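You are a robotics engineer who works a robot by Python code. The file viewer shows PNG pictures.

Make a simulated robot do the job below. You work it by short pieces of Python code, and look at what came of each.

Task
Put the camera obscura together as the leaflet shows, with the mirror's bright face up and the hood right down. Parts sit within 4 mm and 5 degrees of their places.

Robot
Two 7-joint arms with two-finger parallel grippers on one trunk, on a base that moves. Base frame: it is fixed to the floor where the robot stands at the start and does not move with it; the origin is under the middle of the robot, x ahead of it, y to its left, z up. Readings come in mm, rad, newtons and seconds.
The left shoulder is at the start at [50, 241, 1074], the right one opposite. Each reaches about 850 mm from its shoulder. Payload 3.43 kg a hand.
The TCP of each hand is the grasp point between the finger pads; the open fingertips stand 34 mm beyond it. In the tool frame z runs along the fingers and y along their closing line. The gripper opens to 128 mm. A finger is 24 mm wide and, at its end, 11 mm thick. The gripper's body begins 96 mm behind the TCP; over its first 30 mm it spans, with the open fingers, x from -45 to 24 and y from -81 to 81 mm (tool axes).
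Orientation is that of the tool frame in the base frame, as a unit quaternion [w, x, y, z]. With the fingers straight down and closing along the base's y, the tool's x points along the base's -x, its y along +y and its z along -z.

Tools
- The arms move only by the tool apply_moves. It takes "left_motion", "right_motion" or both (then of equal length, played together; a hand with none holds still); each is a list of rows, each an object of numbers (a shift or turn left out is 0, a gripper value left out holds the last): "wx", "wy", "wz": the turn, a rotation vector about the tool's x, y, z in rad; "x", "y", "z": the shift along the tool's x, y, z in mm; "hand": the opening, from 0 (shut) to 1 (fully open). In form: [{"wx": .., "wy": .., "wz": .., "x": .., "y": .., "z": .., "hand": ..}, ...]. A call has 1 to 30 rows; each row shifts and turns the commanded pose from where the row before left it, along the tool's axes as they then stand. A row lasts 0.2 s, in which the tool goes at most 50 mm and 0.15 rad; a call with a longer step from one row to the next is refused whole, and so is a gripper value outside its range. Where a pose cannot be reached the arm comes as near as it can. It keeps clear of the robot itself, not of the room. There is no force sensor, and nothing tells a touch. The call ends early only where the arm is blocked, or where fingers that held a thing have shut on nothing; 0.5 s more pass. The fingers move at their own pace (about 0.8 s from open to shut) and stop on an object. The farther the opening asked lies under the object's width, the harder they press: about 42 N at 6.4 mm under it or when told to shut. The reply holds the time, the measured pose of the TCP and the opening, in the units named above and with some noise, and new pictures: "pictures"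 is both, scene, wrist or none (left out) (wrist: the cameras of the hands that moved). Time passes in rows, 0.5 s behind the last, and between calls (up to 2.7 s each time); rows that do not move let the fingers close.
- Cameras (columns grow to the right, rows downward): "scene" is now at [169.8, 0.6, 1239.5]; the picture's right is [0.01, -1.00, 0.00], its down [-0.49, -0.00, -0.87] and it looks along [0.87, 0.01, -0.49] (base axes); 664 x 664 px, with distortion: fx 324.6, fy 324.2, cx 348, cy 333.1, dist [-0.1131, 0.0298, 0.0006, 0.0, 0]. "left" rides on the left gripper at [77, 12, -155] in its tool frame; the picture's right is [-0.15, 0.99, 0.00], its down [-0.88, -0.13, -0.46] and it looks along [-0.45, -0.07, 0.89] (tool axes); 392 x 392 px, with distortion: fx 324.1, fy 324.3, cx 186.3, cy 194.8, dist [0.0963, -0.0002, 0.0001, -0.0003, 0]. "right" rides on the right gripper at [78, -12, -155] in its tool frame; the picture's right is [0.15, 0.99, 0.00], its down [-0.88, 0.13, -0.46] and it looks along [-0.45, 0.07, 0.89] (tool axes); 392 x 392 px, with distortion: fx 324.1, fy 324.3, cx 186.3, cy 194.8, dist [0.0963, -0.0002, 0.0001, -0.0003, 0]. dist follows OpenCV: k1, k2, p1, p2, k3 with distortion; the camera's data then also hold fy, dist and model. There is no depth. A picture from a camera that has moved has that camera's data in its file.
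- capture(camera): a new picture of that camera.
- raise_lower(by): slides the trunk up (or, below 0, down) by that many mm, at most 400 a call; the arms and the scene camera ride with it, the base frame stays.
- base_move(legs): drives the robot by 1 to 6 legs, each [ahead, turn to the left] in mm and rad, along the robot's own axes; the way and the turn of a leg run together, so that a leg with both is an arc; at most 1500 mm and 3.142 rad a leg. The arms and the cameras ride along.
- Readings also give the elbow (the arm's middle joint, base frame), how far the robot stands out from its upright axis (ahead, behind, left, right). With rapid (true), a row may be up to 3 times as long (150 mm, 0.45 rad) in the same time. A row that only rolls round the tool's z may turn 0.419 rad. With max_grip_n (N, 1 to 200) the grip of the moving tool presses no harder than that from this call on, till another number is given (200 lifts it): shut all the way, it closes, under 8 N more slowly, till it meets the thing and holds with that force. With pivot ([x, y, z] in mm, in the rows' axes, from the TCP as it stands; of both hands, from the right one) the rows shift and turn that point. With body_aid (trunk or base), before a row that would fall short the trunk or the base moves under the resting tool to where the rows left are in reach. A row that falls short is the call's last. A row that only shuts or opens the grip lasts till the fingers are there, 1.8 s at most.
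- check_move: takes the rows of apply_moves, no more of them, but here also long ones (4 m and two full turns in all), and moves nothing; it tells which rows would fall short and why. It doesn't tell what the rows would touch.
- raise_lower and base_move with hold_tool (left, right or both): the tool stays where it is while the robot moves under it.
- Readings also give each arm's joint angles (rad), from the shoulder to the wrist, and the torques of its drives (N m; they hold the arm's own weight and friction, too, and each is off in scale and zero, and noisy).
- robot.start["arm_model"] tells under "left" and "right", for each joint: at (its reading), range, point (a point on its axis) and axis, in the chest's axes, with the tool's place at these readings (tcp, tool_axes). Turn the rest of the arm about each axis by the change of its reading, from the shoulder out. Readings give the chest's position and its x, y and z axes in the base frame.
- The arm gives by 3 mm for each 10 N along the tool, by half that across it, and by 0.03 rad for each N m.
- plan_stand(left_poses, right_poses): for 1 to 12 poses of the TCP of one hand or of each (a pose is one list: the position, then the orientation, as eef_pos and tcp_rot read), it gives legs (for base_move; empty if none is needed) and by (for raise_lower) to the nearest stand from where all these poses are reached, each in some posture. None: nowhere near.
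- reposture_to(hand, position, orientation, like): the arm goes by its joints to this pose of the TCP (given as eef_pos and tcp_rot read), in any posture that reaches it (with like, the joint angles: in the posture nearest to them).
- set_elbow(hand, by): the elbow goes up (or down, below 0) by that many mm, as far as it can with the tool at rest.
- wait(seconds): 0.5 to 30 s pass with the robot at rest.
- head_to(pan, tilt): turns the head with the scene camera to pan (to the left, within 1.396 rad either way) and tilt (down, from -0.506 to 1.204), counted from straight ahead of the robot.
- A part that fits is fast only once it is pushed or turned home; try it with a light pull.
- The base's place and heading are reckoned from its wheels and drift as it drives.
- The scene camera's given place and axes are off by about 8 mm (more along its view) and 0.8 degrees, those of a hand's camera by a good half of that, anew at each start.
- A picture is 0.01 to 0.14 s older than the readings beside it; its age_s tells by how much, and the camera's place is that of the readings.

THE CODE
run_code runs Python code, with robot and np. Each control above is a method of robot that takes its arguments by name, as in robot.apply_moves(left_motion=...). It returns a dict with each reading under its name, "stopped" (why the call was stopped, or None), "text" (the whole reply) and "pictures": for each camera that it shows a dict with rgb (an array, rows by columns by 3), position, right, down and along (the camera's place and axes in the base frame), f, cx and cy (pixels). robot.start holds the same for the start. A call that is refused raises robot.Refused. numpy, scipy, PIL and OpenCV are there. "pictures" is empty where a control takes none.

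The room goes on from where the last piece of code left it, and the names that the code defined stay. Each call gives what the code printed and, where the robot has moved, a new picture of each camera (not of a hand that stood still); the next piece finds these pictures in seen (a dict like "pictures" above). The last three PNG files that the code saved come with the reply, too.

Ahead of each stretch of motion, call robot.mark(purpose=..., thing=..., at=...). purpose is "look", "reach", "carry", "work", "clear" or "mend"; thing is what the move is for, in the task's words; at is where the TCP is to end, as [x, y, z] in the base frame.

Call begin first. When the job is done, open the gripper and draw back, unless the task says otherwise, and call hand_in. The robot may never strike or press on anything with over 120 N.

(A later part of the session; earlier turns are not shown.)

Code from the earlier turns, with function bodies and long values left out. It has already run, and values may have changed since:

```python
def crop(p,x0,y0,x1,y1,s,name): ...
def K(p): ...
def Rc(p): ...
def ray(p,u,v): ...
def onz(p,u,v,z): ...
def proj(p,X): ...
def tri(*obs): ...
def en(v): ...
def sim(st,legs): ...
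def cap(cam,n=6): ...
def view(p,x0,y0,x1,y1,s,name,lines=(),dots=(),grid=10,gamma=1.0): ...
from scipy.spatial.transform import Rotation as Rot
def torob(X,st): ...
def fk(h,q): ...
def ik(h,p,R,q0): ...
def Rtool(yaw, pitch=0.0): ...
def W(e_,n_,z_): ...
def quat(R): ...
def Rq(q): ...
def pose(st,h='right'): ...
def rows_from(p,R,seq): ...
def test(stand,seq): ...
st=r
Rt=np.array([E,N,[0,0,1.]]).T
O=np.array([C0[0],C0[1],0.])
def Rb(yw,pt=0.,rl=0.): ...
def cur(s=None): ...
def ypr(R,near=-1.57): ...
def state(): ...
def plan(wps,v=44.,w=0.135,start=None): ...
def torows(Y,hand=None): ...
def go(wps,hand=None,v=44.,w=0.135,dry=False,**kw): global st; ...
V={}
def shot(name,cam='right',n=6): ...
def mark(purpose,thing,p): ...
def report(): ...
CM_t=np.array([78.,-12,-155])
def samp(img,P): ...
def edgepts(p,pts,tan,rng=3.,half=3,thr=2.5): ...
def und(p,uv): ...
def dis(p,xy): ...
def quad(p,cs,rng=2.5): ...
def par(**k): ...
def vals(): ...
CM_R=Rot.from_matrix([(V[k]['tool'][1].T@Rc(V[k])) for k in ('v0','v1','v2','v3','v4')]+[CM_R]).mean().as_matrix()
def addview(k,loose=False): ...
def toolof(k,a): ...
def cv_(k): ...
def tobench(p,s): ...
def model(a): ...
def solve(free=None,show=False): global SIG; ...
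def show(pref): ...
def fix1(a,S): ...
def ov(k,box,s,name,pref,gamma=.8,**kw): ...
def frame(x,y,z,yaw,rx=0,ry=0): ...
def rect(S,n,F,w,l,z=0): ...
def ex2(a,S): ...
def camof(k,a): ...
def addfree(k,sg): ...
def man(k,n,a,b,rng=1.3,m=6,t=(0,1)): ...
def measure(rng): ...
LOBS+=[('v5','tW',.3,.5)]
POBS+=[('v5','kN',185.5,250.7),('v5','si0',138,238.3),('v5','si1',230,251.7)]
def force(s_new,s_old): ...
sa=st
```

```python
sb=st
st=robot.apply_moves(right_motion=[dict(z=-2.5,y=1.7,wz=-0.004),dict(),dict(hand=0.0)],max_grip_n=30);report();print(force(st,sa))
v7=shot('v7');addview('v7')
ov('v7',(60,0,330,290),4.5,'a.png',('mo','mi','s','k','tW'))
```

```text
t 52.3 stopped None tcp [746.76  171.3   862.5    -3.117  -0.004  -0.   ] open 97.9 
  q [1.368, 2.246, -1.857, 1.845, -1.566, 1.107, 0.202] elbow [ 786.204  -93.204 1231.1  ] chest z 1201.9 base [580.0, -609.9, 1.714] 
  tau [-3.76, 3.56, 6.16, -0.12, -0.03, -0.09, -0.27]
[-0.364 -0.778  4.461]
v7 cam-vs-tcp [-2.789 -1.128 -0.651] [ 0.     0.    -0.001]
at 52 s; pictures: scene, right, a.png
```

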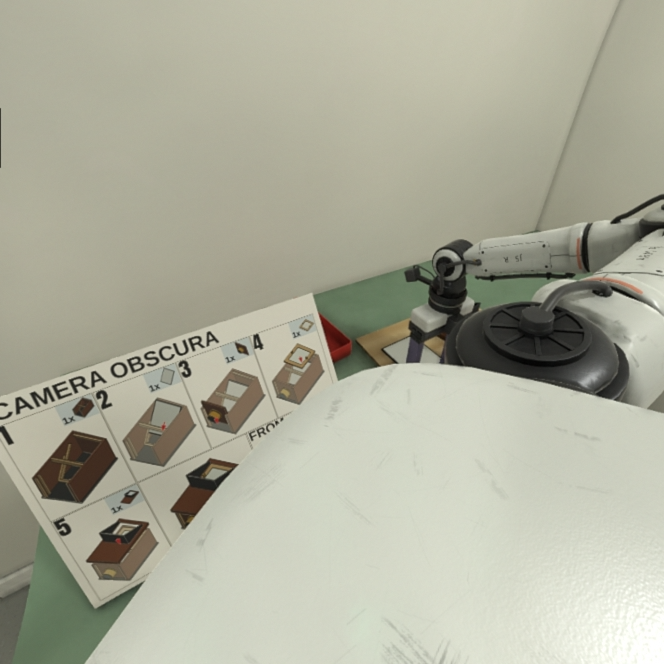

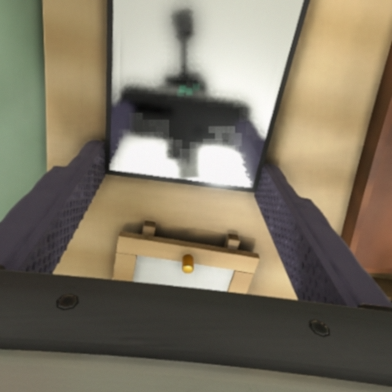

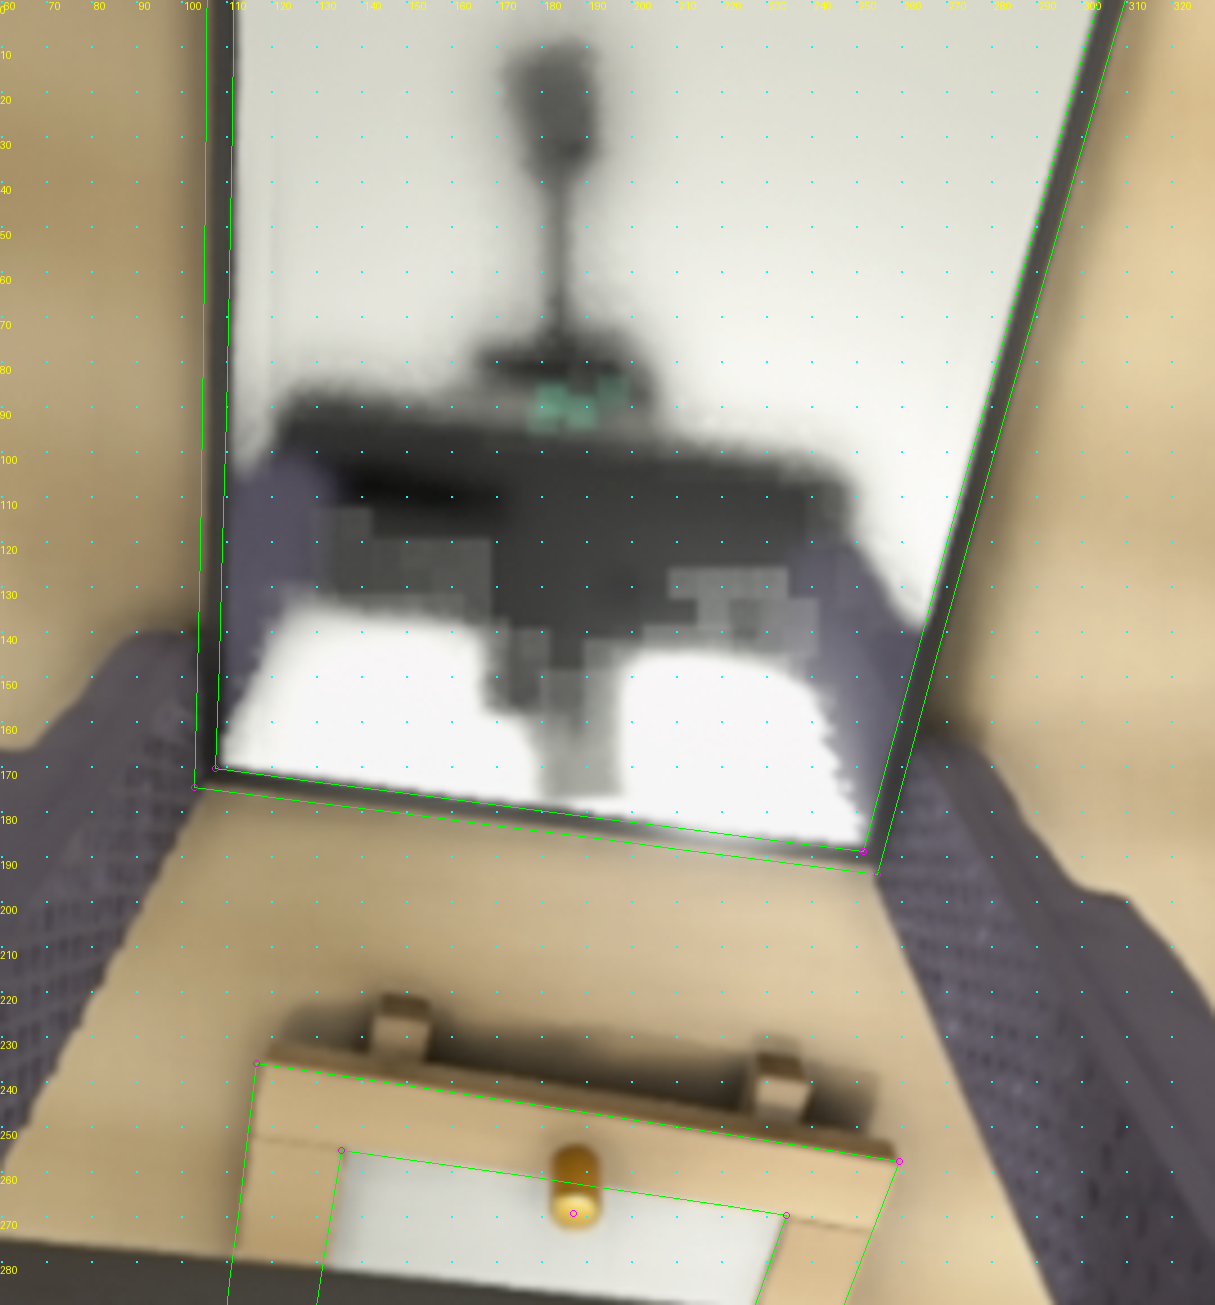

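```python
def profile(p,a,b,r=8):
    a,b=np.array(a,float),np.array(b,float);t=(b-a)/np.linalg.norm(b-a);n=np.array([-t[1],t[0]]);s=np.arange(-r,r+.01,.25)
    P=a+np.linspace(0,1,40)[None,:,None]*(b-a)+s[:,None,None]*n;return s,samp(p['rgb'],P).mean(1)
q=edgepts(v7,[(140,280.5),(200,286)],(60,5.5),3);print(q)
s,pr=profile(v7,*q);g=pr.mean(1);print(np.round(g[::2]))
for gam in (1,2.2):
    d=np.abs(np.gradient((g/255)**gam));m=d>0.05*d.max();c=(d*s)[m].sum()/d[m].sum();sd=np.sqrt((d*(s-c)**2)[m].sum()/d[m].sum());print(gam,'peak',s[d.argmax()],'mean',c,'sd',sd,'skew',(d*(s-c)**3)[m].sum()/d[m].sum()/sd**3)
ov('v2',(100,0,290,210),6.5,'a.png',('b_',))
view(V['v1'],140,145,240,205,14,'b.png',gamma=.6)
view(V['v2'],200,30,280,205,8,'c.png',gamma=.6)
```

```text
[[139.854 282.093]
 [199.79  288.29 ]]
[208. 207. 207. 207. 208. 208. 208. 208. 208. 208. 209. 210. 209. 203.
 186. 158. 121.  86.  59.  46.  44.  45.  46.  47.  47.  47.  47.  47.
  47.  48.  48.  48.  48.]
1 peak 0.0 mean -0.08409030038983442 sd 0.8104371702145595 skew -0.07264111799069424
2.2 peak -0.5 mean -0.4370656858189648 sd 0.741413783070181 skew 0.1664893612194813
at 52 s; pictures: a.png, b.png, c.png
```

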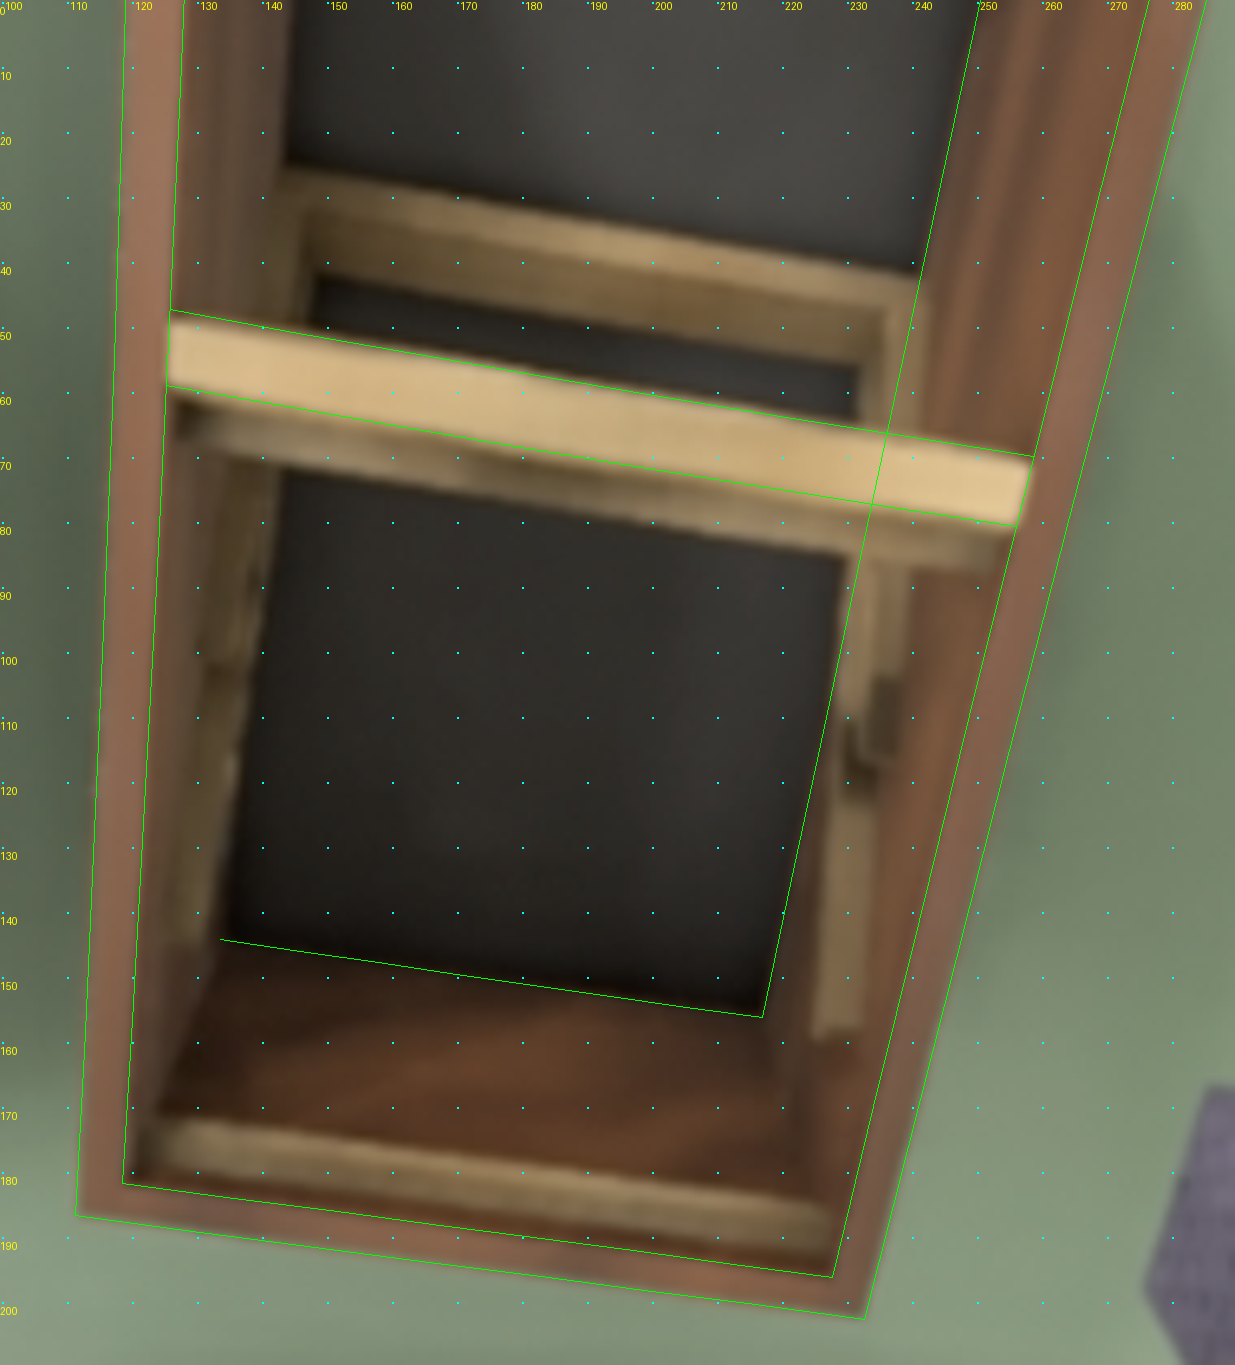

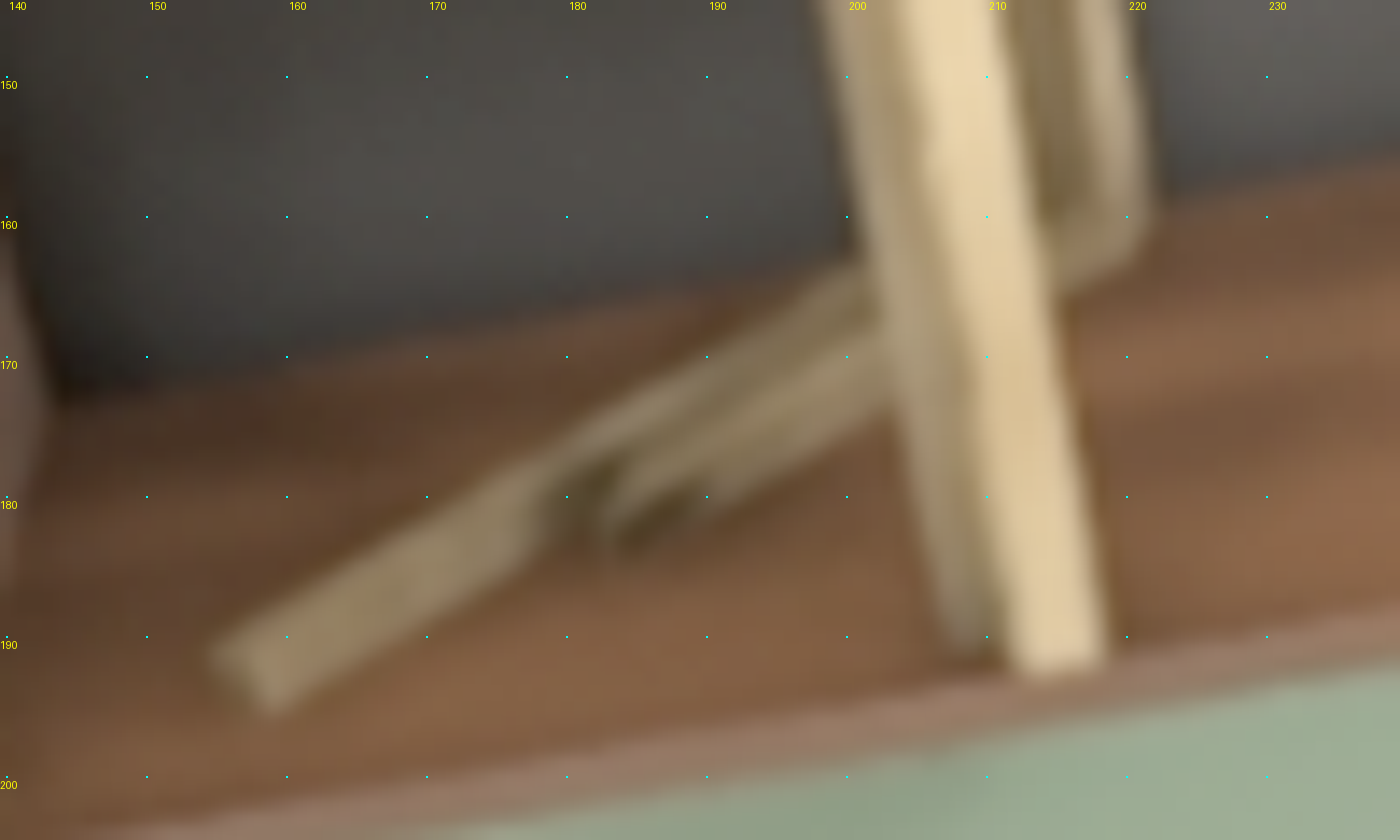

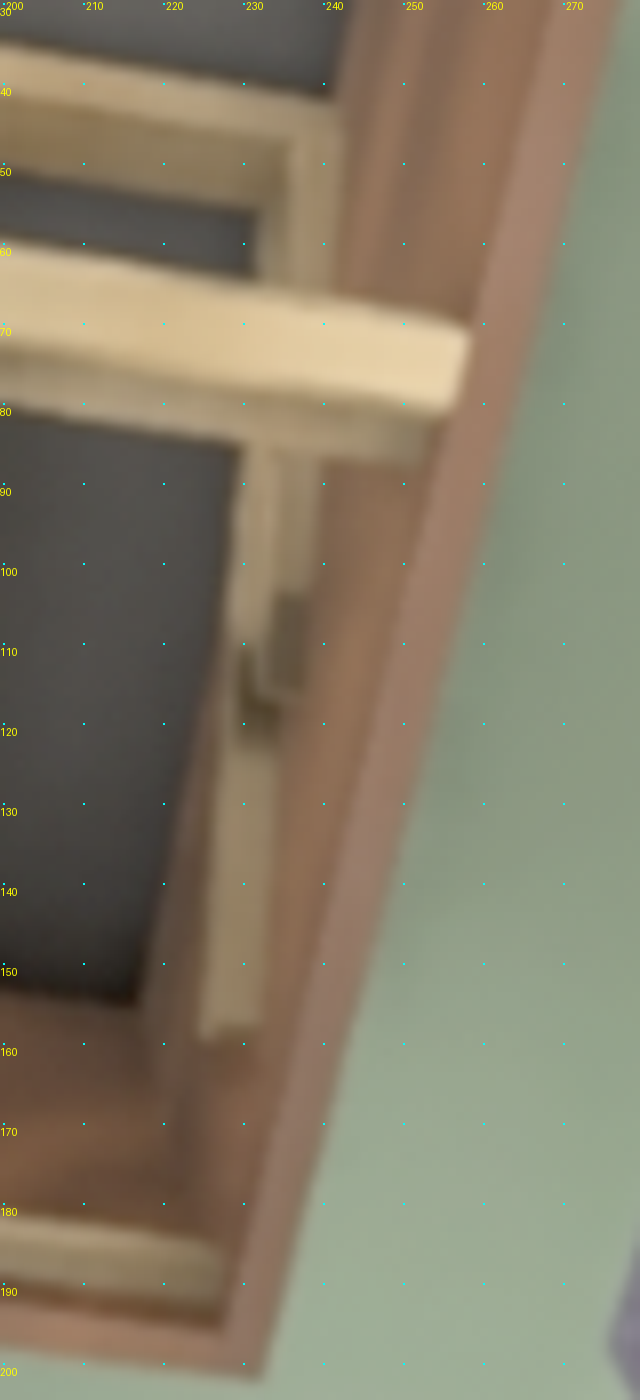

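```python
mark("carry","mirror",(358,374.5,965))
wp=[(745,175,930,-np.pi+0.022,0),(620,340,1020,-2.3,.25),(430,374,1065,-np.pi/2-0.012,np.pi/4)]
go(wp+[(358,374.5,965,-np.pi/2-0.012,np.pi/4)],dry=True)
go(wp,v=40,w=.125)
v8=shot('v8');addview('v8')
ov('v8',(60,0,330,290),4.5,'a.png',('b_','post'))
```

```text
NOT MOVED 20 every row is in reach
t 53.5 stopped stopped in row 4 (right hand): the held thing left the tool; the commanded pose is now the measured one tcp [728.478 205.417 967.5    -3.011   0.033   0.001] open 85.3 
  q [1.312, 2.203, -1.489, 1.813, -1.449, 1.443, 0.126] elbow [ 783.634  -81.236 1248.2  ] chest z 1204.8 base [580.0, -609.8, 1.714] 
  tau [-2.28, 5.41, 7.79, -0.41, 0.14, 0.31, -0.29]
   ['stopped in row 4 (right hand): the held thing left the tool; the commanded pose is now the measured one']
v8 cam-vs-tcp [ 0.389 -0.181 -0.534] [0.003 0.001 0.002]
at 54 s; pictures: scene, right, a.png
```

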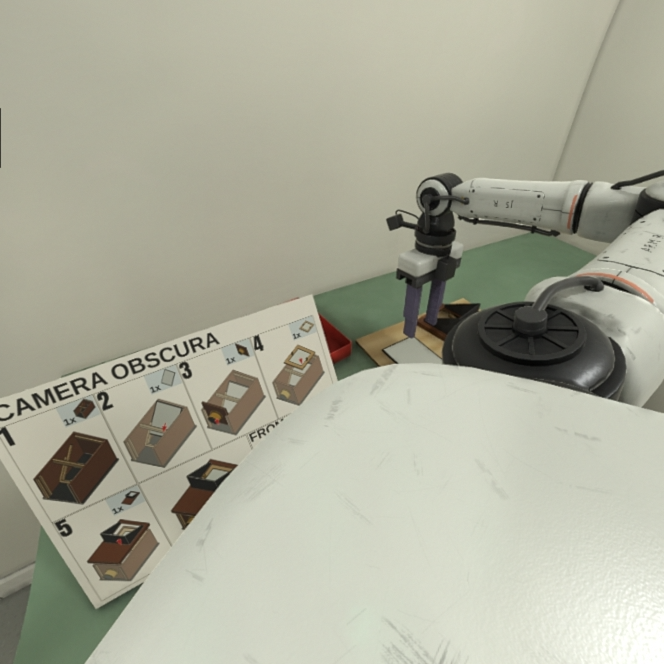

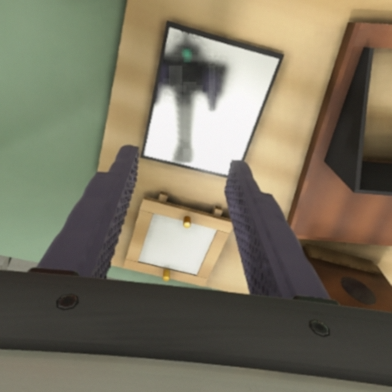

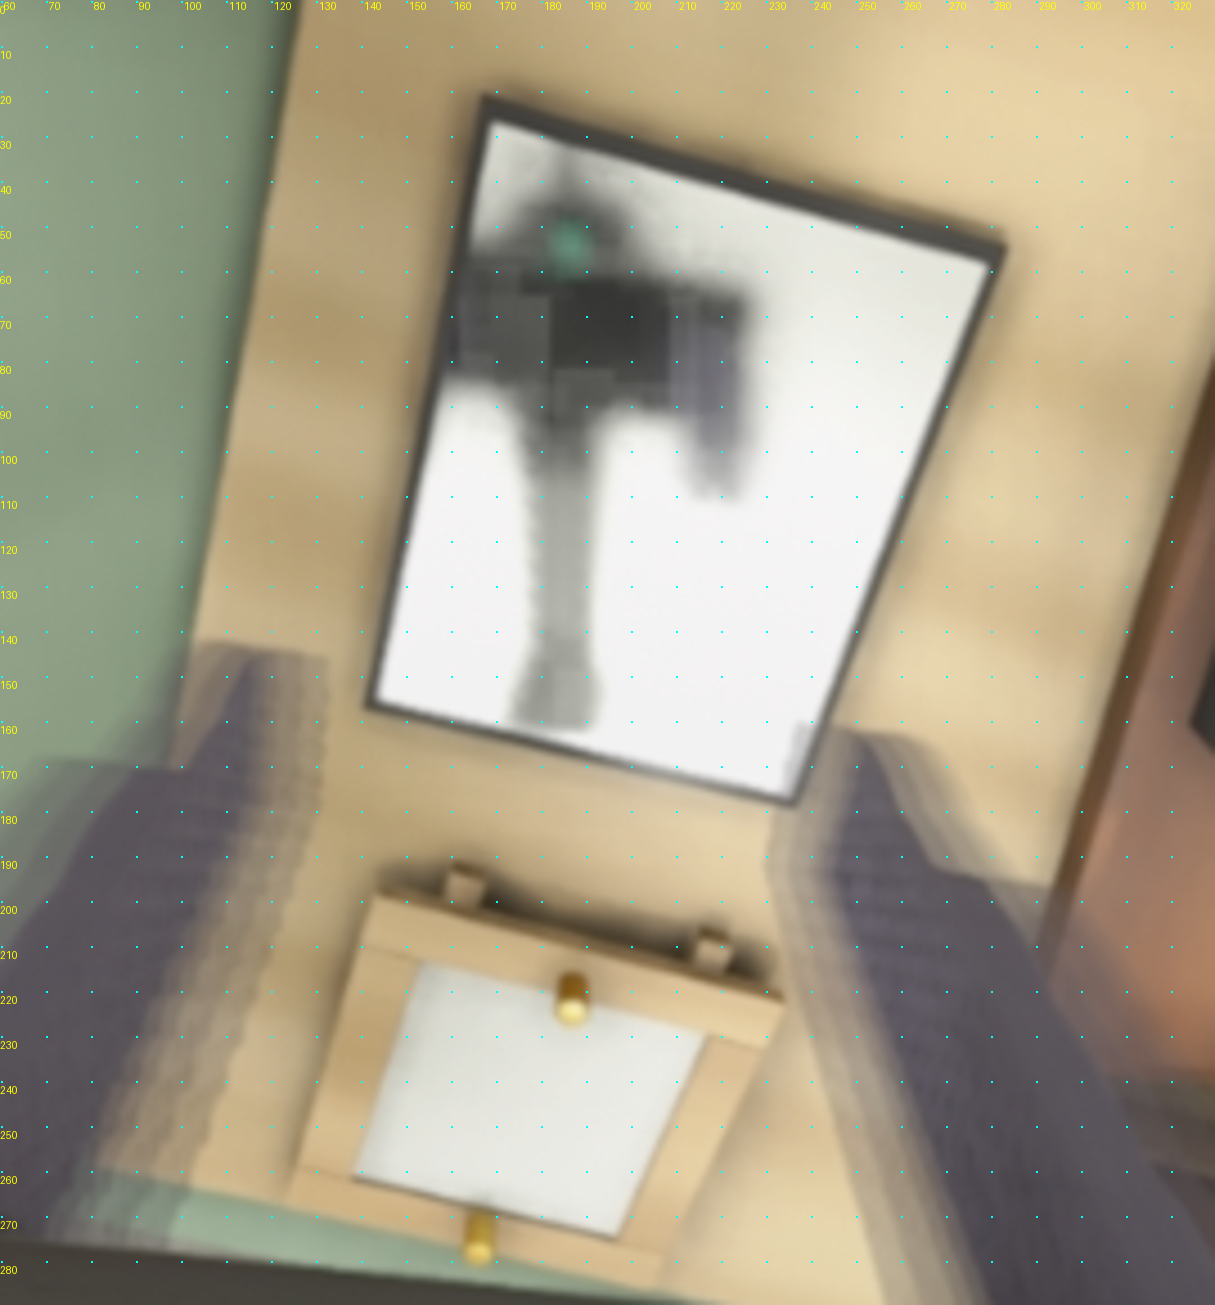

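```python
tl=V['v8']['tool'];v8=shot('v8');addview('v8')
ov('v8',(60,0,392,310),4,'a.png',('mo','mi','s','k','tW','tS'))
qd=quad(v8,[(169,26.5),(280.5,58.5),(235,176),(143,155)],1.5)
X=np.array([onz(cv_('v8'),*a,831.6) for a in qd]);print(X,X.mean(0),[np.linalg.norm(X[i]-X[i-1]) for i in range(4)])
view(v7,80,125,130,195,16,'b.png',gamma=.45);view(v7,235,145,295,215,16,'c.png',gamma=.45)
```

```text
v8 cam-vs-tcp [ 0.814 -0.066 -0.497] [0.003 0.001 0.002]
[[698.201 273.984 831.6  ]
 [790.184 276.161 831.6  ]
 [792.773 165.677 831.6  ]
 [700.075 163.69  831.6  ]] [745.308 219.878 831.6  ] [np.float64(110.30975779638084), np.float64(92.00885758549211), np.float64(110.51489548853964), np.float64(92.71920664818447)]
at 56 s; pictures: a.png, b.png, c.png
```

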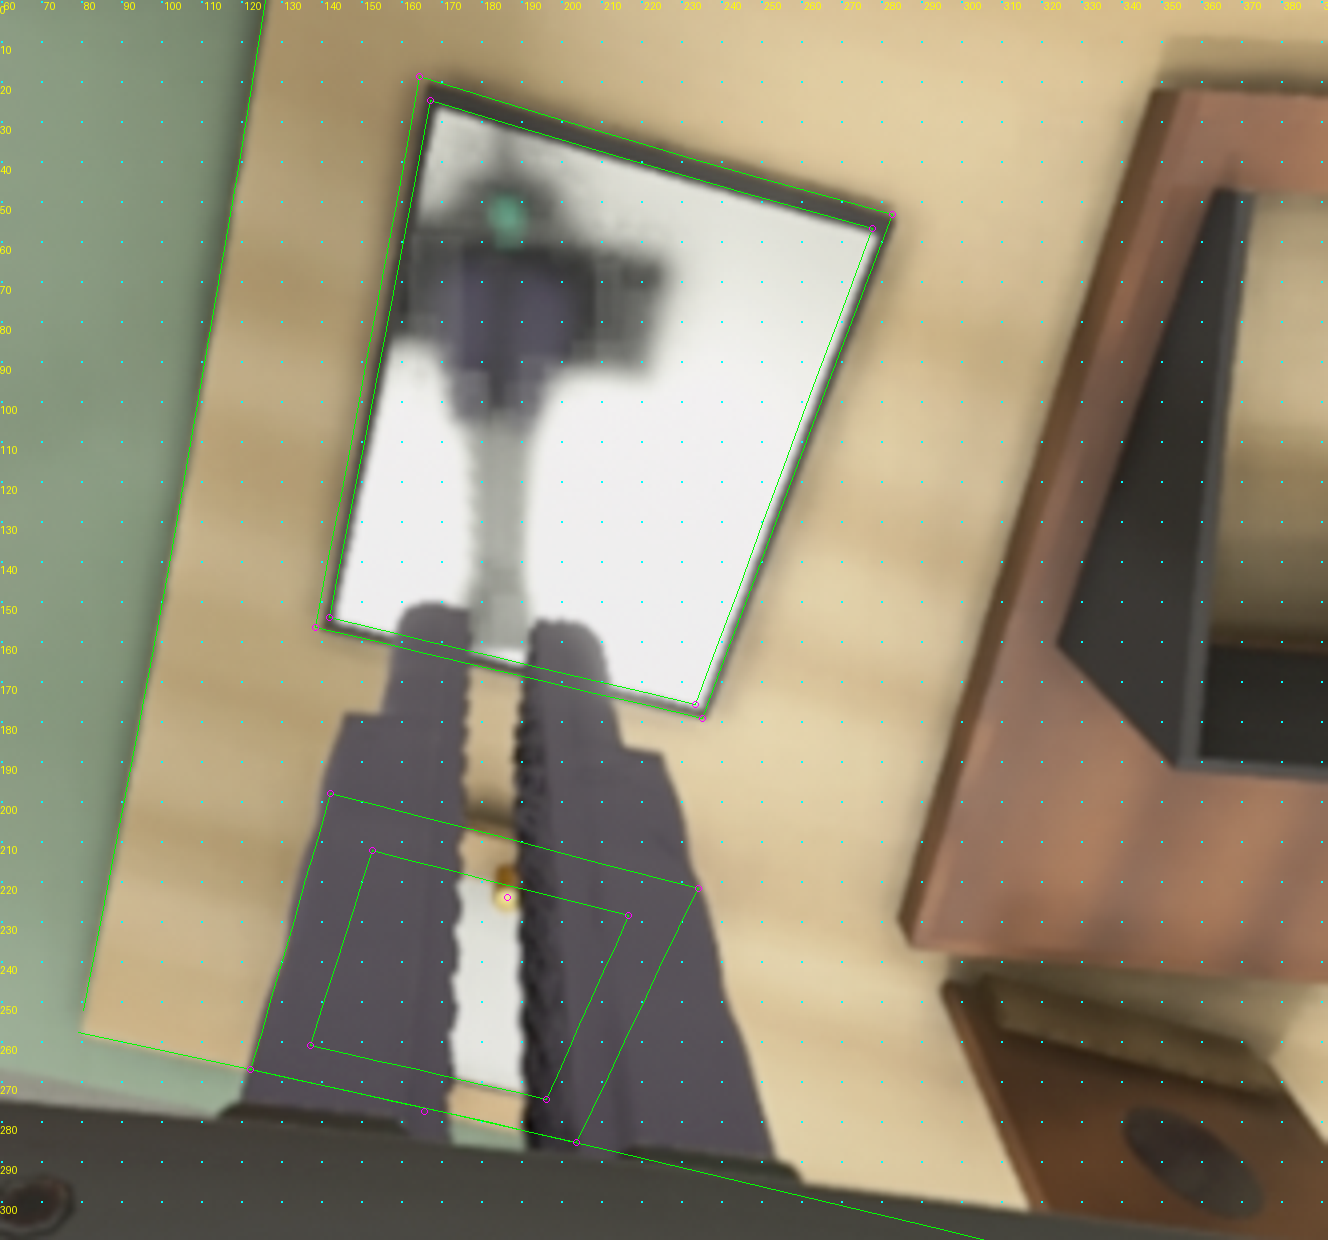

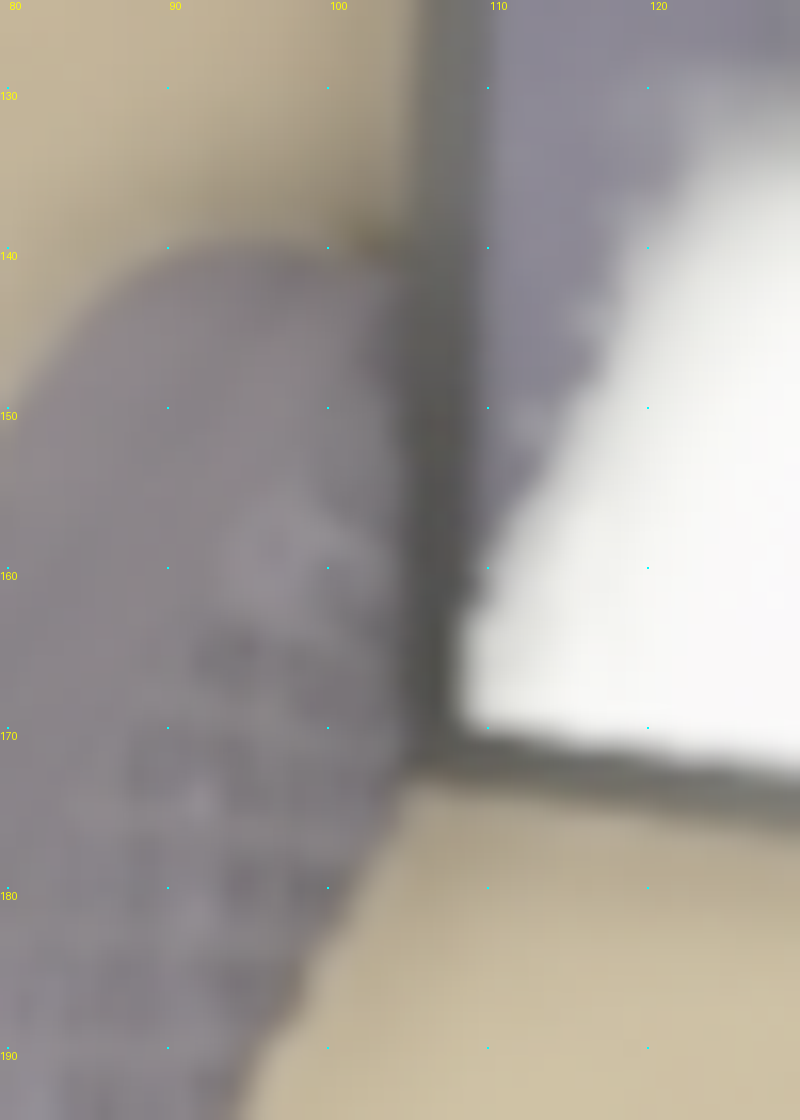

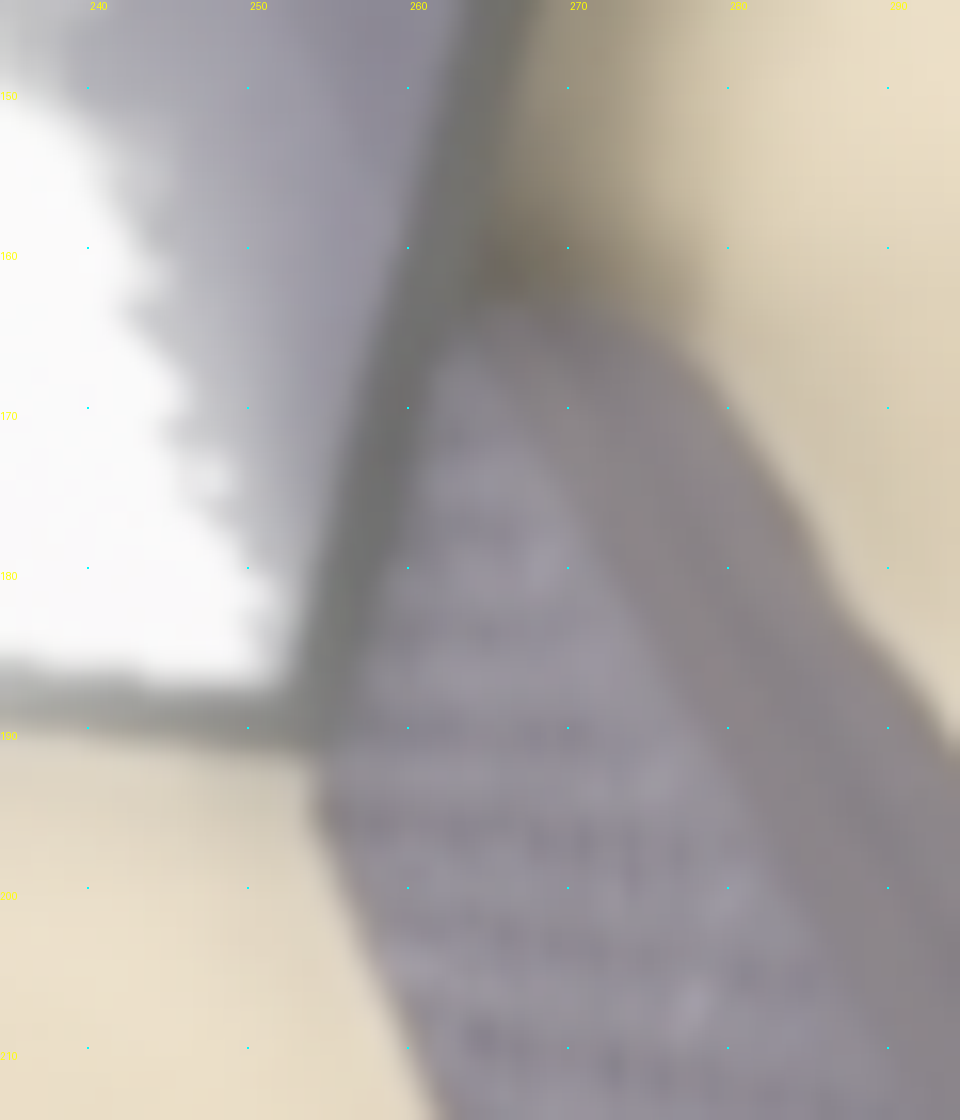

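```python
def cur(s=None):
    if s is not None:
        p,R=pose(s);return Rt.T@(p-O),Rt.T@R
    p,R=pose(st);c=robot.capture(camera='right')['pictures']['right'];R1=Rc(c)@CM_R.T;t1=c['position']-R1@CM_t
    return Rt.T@((p+t1)/2-O),Rt.T@Rot.from_matrix([R,R1]).mean().as_matrix()
def shot(name,cam='right',n=4):
    p=cap(cam,n);p['position']=Rt.T@(p['position']-O)
    for k in ('right','down','along'): p[k]=Rt.T@p[k]
    p['tool']=cur(st);p['st']=st;V[name]=p
    if cam=='right': addview(name)
    return p
def state():
    p,R=cur();return np.r_[p,ypr(R,near=-2.6-st['right_joint angles'][6])]
def go(wps,hand=None,v=44.,w=0.135,dry=False,slow=None,frm=None,**kw):
    global st
    x0=state() if frm is None else frm
    Y=plan(wps,v,w,x0)
    if slow: Y=np.r_[Y,plan(slow[0],slow[1],w,Y[-1])]
    seq=[[y[:3],Rb(*y[3:]),None] for y in Y];seq[0][2]=hand
    rows=rows_from(x0[:3],Rb(*x0[3:]),seq);assert len(rows)<=30,len(rows)
    c=robot.check_move(right_motion=rows)['text']
    if dry or 'every row is in reach' not in c:
        print('NOT MOVED',len(rows),c);return False
    st=robot.apply_moves(right_motion=rows,**kw);report();return not st['stopped']
def chk(wps):
    x0=state();return robot.check_move(right_motion=rows_from(x0[:3],Rb(*x0[3:]),[(np.array(a[:3],float),Rb(*a[3:])) for a in wps]))['text']
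print(state())
print(chk([(744,267,862,-3.12,0),(742,357,857,-3.12,0),(742,357,950,-3.12,0),(600,374,1040,-3.9,-.3),(430,374,1065,-4.72,-.785),(358,374,965,-4.72,-.785)]))
print(onz(cv_('v3'),125,0,860))
mark("mend","mirror",(744.1,267,862))
go([(744.1,267,885,-np.pi+0.023,0)],hand=0.875,v=25,slow=([(744.1,267,862.2,-np.pi+0.023,0)],10),max_grip_n=200)
v9=shot('v9');ov('v9',(60,0,330,290),4.5,'a.png',('mo','mi','tN','tW'))
```

```text
[728.885 205.384 967.252  -3.01    0.032   0.001]
every row is in reach
[634.355 312.861 860.   ]
t 58.1 stopped None tcp [743.092 267.306 862.746  -3.122   0.002  -0.   ] open 112.5 
  q [1.321, 1.944, -1.784, 1.504, -1.438, 1.138, 0.15] elbow [ 771.717   -7.695 1222.8  ] chest z 1204.0 base [580.0, -609.9, 1.714] 
  tau [-0.46, 5.22, 6.73, -0.59, 0.05, 0.01, -0.35]
v9 cam-vs-tcp [-1.907  1.637 -0.109] [ 0.005 -0.002  0.002]
at 58 s; pictures: scene, right, a.png
```

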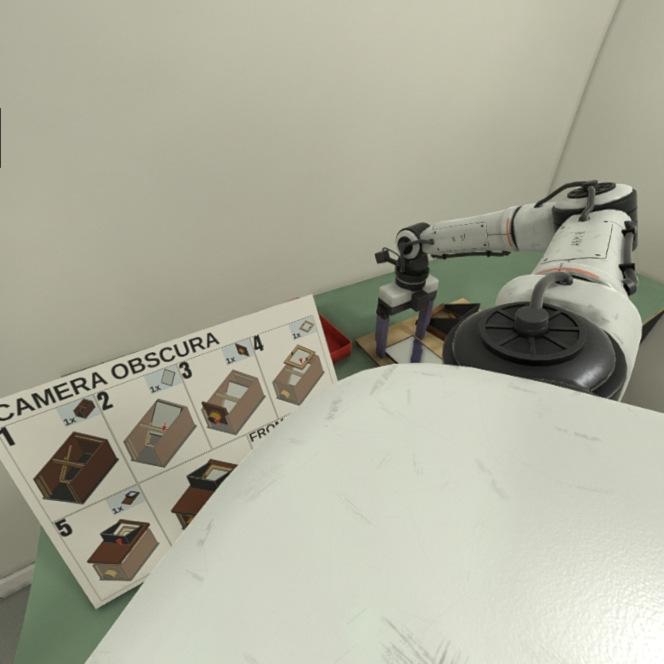

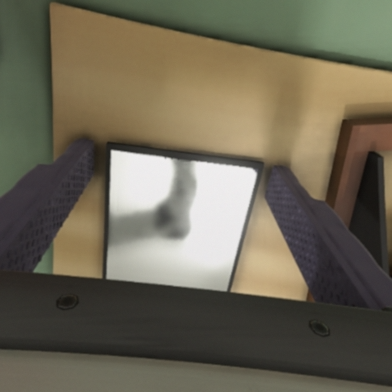

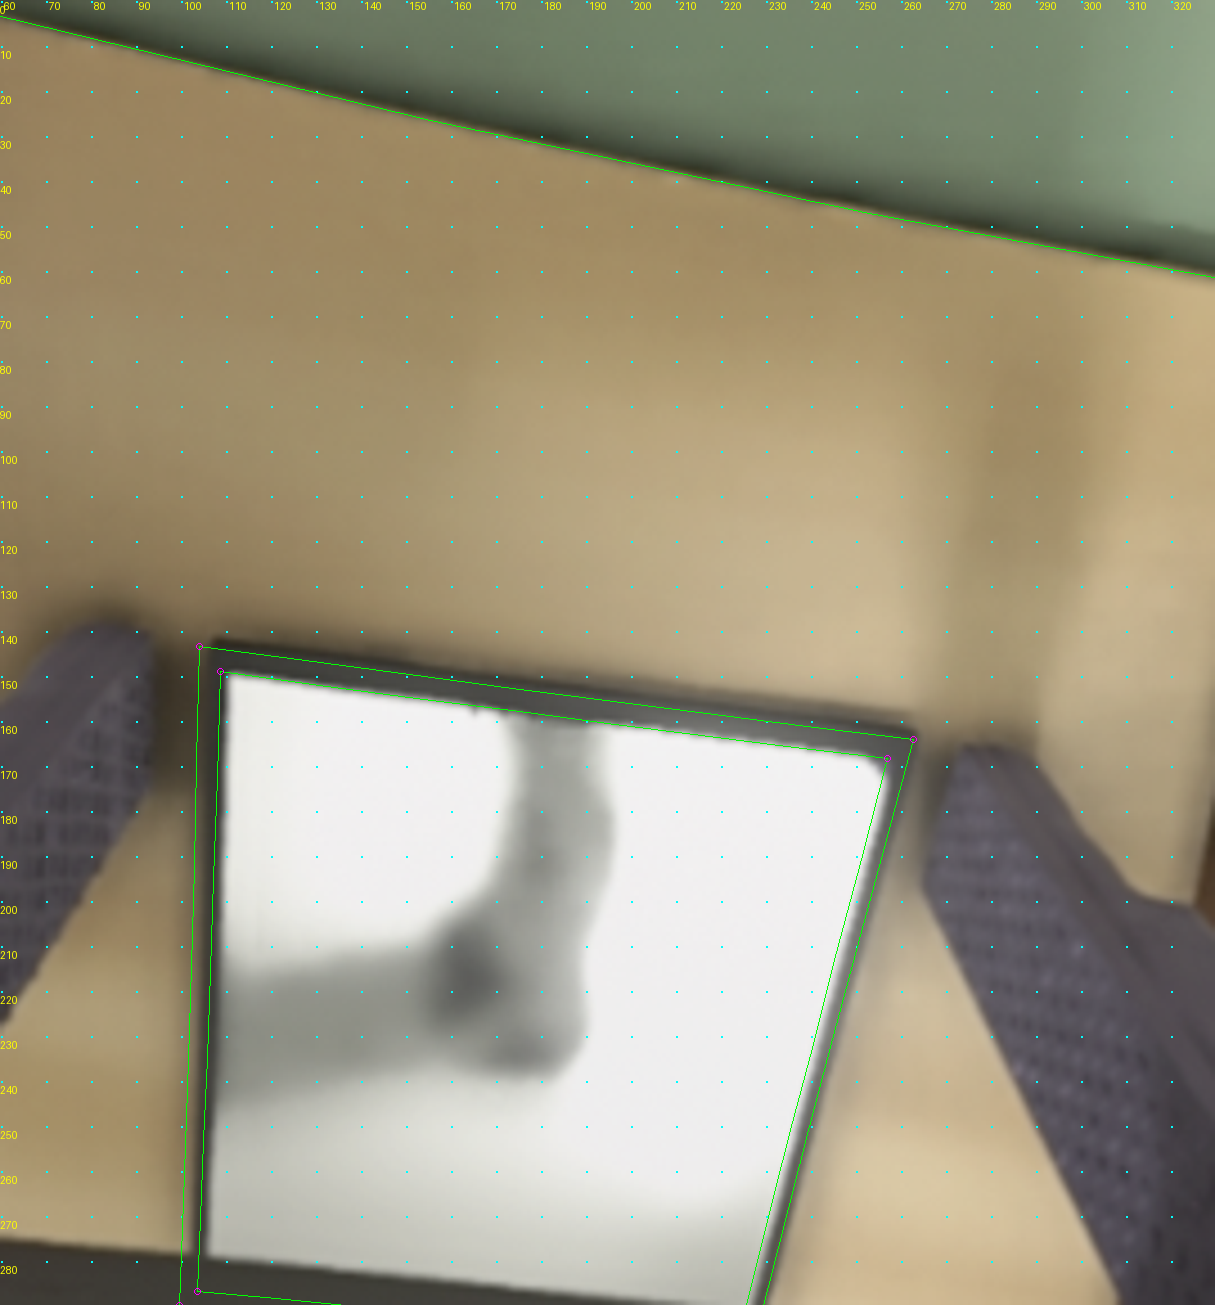

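```python
sa=st
st=robot.apply_moves(right_motion=[dict(y=2.0,z=0.3),dict(hand=0.0)]);report();print(force(st,sa))
va=shot('va')
if st['right_opening']>90:
    st=robot.apply_moves(right_motion=[dict(x=6,z=-.7),dict(x=14),dict(x=20),dict(x=20),dict(x=18),dict(x=10),dict(x=3)]);report()
vb=shot('vb');ov('vb',(60,100,330,290),4.5,'a.png',('tN','tW'))
```

```text
t 59.6 stopped None tcp [743.914 266.415 862.77   -3.123   0.002   0.   ] open 97.7 
  q [1.319, 1.948, -1.785, 1.503, -1.435, 1.134, 0.143] elbow [ 770.618   -7.164 1221.7  ] chest z 1204.0 base [580.0, -609.9, 1.714] 
  tau [-0.21, 5.18, 6.22, -0.09, 0.25, 0.17, -0.33]
[0.828 0.851 0.716]
va cam-vs-tcp [-1.758 -0.751 -0.66 ] [-0.    -0.001  0.   ]
t 61.5 stopped None tcp [743.45  357.567 862.506  -3.122   0.003   0.001] open 97.7 
  q [1.321, 1.641, -1.756, 1.047, -1.326, 1.211, -0.012] elbow [ 727.337   76.562 1197.1  ] chest z 1204.0 base [580.0, -609.9, 1.714] 
  tau [2.63, 5.12, 5.6, -1.28, 0.13, -0.24, -0.37]
vb cam-vs-tcp [-0.485 -1.006  0.212] [ 0.001 -0.002  0.002]
at 61 s; pictures: scene, right, a.png
```

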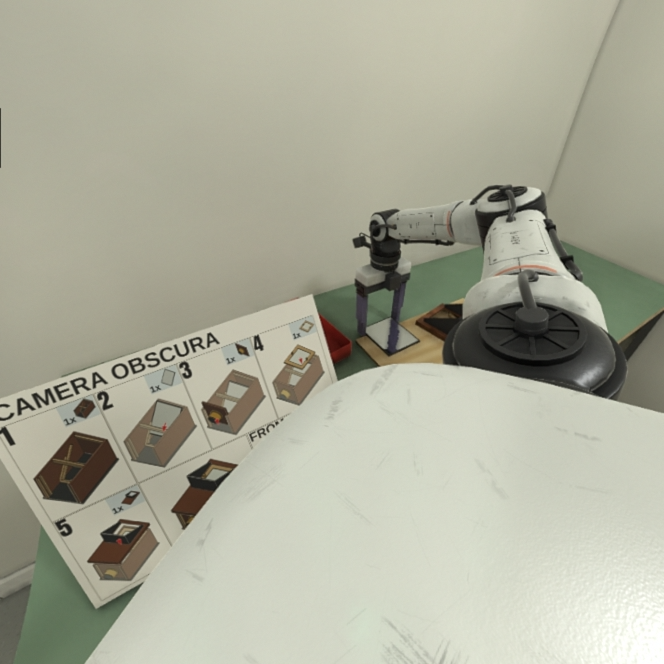

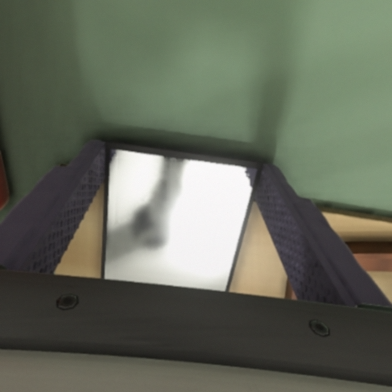

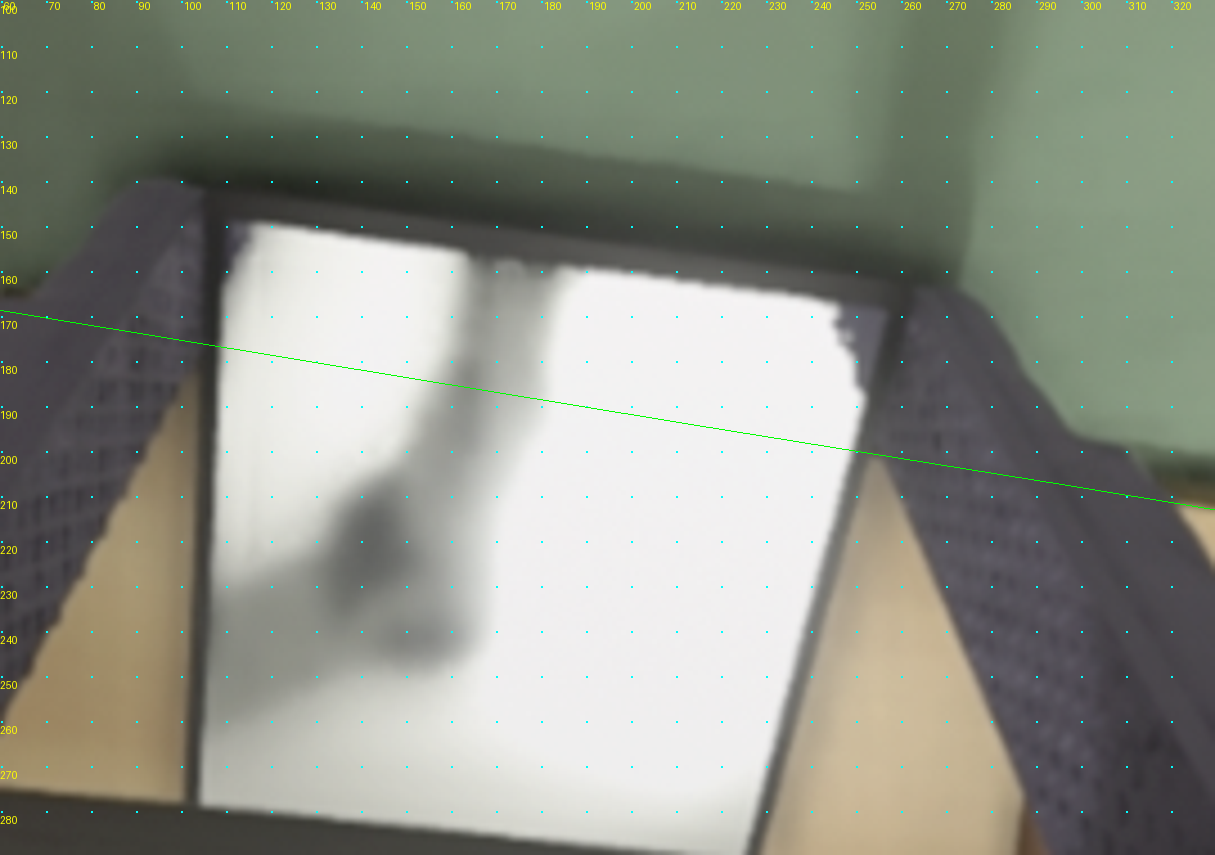

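```python
sa=st
st=robot.apply_moves(right_motion=[dict(x=3),dict(),dict(hand=0.82),dict(z=3),dict(z=2.3),dict(hand=0.0)]);report();print(force(st,sa))
vc=shot('vc')
mark("carry","mirror",(358,374.5,965))
st=robot.apply_moves(right_motion=[dict(z=-3),dict(z=-6),dict(z=-8),dict(z=-5)]);report()
vd=shot('vd')
for p in (va,vb,vc,vd):
    print(edgepts(p,[(105,270),(106,250)],(0.03,-1),6).ravel(),edgepts(p,[(229,280),(248,205)],(-.25,1),6).ravel(),edgepts(p,[(140,155),(220,166)],(1,.13),6).ravel())
```

```text
t 64.2 stopped None tcp [741.895 360.606 857.235  -3.122   0.004   0.001] open 97.7 
  q [1.307, 1.621, -1.765, 1.021, -1.306, 1.196, -0.023] elbow [ 722.976   79.852 1199.   ] chest z 1204.0 base [580.0, -609.9, 1.714] 
  tau [3.4, 6.31, 5.84, -1.09, 0.21, 0.23, -0.34]
[ 0.343  2.068 -4.035]
vc cam-vs-tcp [ 1.67  -2.294 -0.929] [-0.001 -0.002  0.001]
t 65.3 stopped None tcp [742.871 361.316 877.925  -3.122   0.003   0.   ] open 97.7 
  q [1.332, 1.649, -1.705, 1.049, -1.361, 1.262, -0.005] elbow [ 731.112   74.319 1202.7  ] chest z 1204.0 base [580.0, -609.9, 1.714] 
  tau [4.03, 5.42, 6.62, -1.02, 0.2, 0.29, -0.36]
vd cam-vs-tcp [-1.039 -0.731 -0.15 ] [0.002 0.    0.002]
[104.2   269.976 105.2   249.976] [227.642 279.66  247.418 204.854] [140.335 152.422 220.361 163.223]
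[104.2   269.976 105.4   249.982] [227.642 279.66  247.418 204.854] [140.335 152.422 220.361 163.223]
[102.701 269.931 103.901 249.937] [230.067 280.267 250.328 205.582] [139.678 157.479 219.729 168.082]
[102.701 269.931 103.801 249.934] [230.164 280.291 250.328 205.582] [139.678 157.479 219.729 168.082]
at 65 s; pictures: scene, right
```

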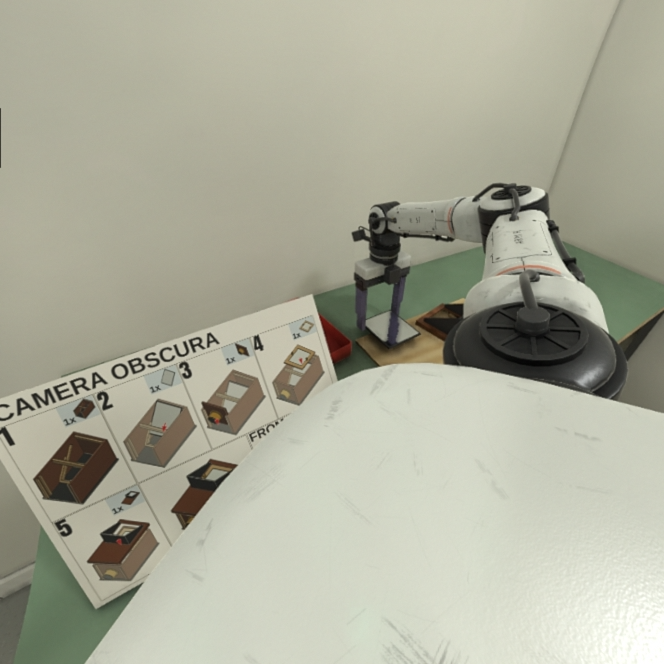

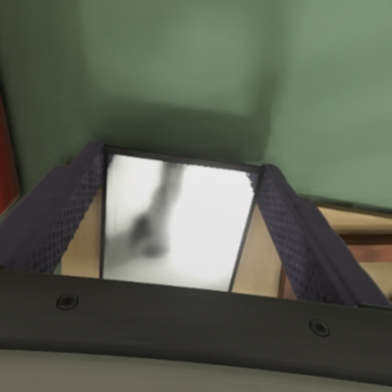

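```python
go([(725,362,960,-3.2,0),(540,372,1025,-3.9,-.1),(318,374,1022,-1.5*np.pi-0.012,-0.25)],v=38,w=.125)
ve=shot('ve')
p=ve;print(edgepts(p,[(105,270),(106,250)],(0.03,-1),6).ravel(),edgepts(p,[(229,280),(248,205)],(-.25,1),6).ravel(),edgepts(p,[(140,155),(220,166)],(1,.13),6).ravel())
ov('ve',(60,40,330,290),5,'a.png',('b_',))
```

```text
t 69.2 stopped None tcp [ 319.994  371.846 1021.575   -4.72    -0.247    0.008] open 97.7 
  q [1.628, 0.81, -1.511, 1.192, -1.71, 1.887, 2.58] elbow [ 507.999  197.473 1219.5  ] chest z 1204.3 base [580.0, -609.9, 1.714] 
  tau [14.93, 1.06, 7.32, 0.75, 0.03, 0.57, -0.3]
ve cam-vs-tcp [-3.557 -0.013 -2.051] [0.001 0.    0.002]
[102.601 269.928 103.801 249.934] [230.261 280.315 250.425 205.606] [139.665 157.578 219.703 168.281]
at 69 s; pictures: scene, right, a.png
```

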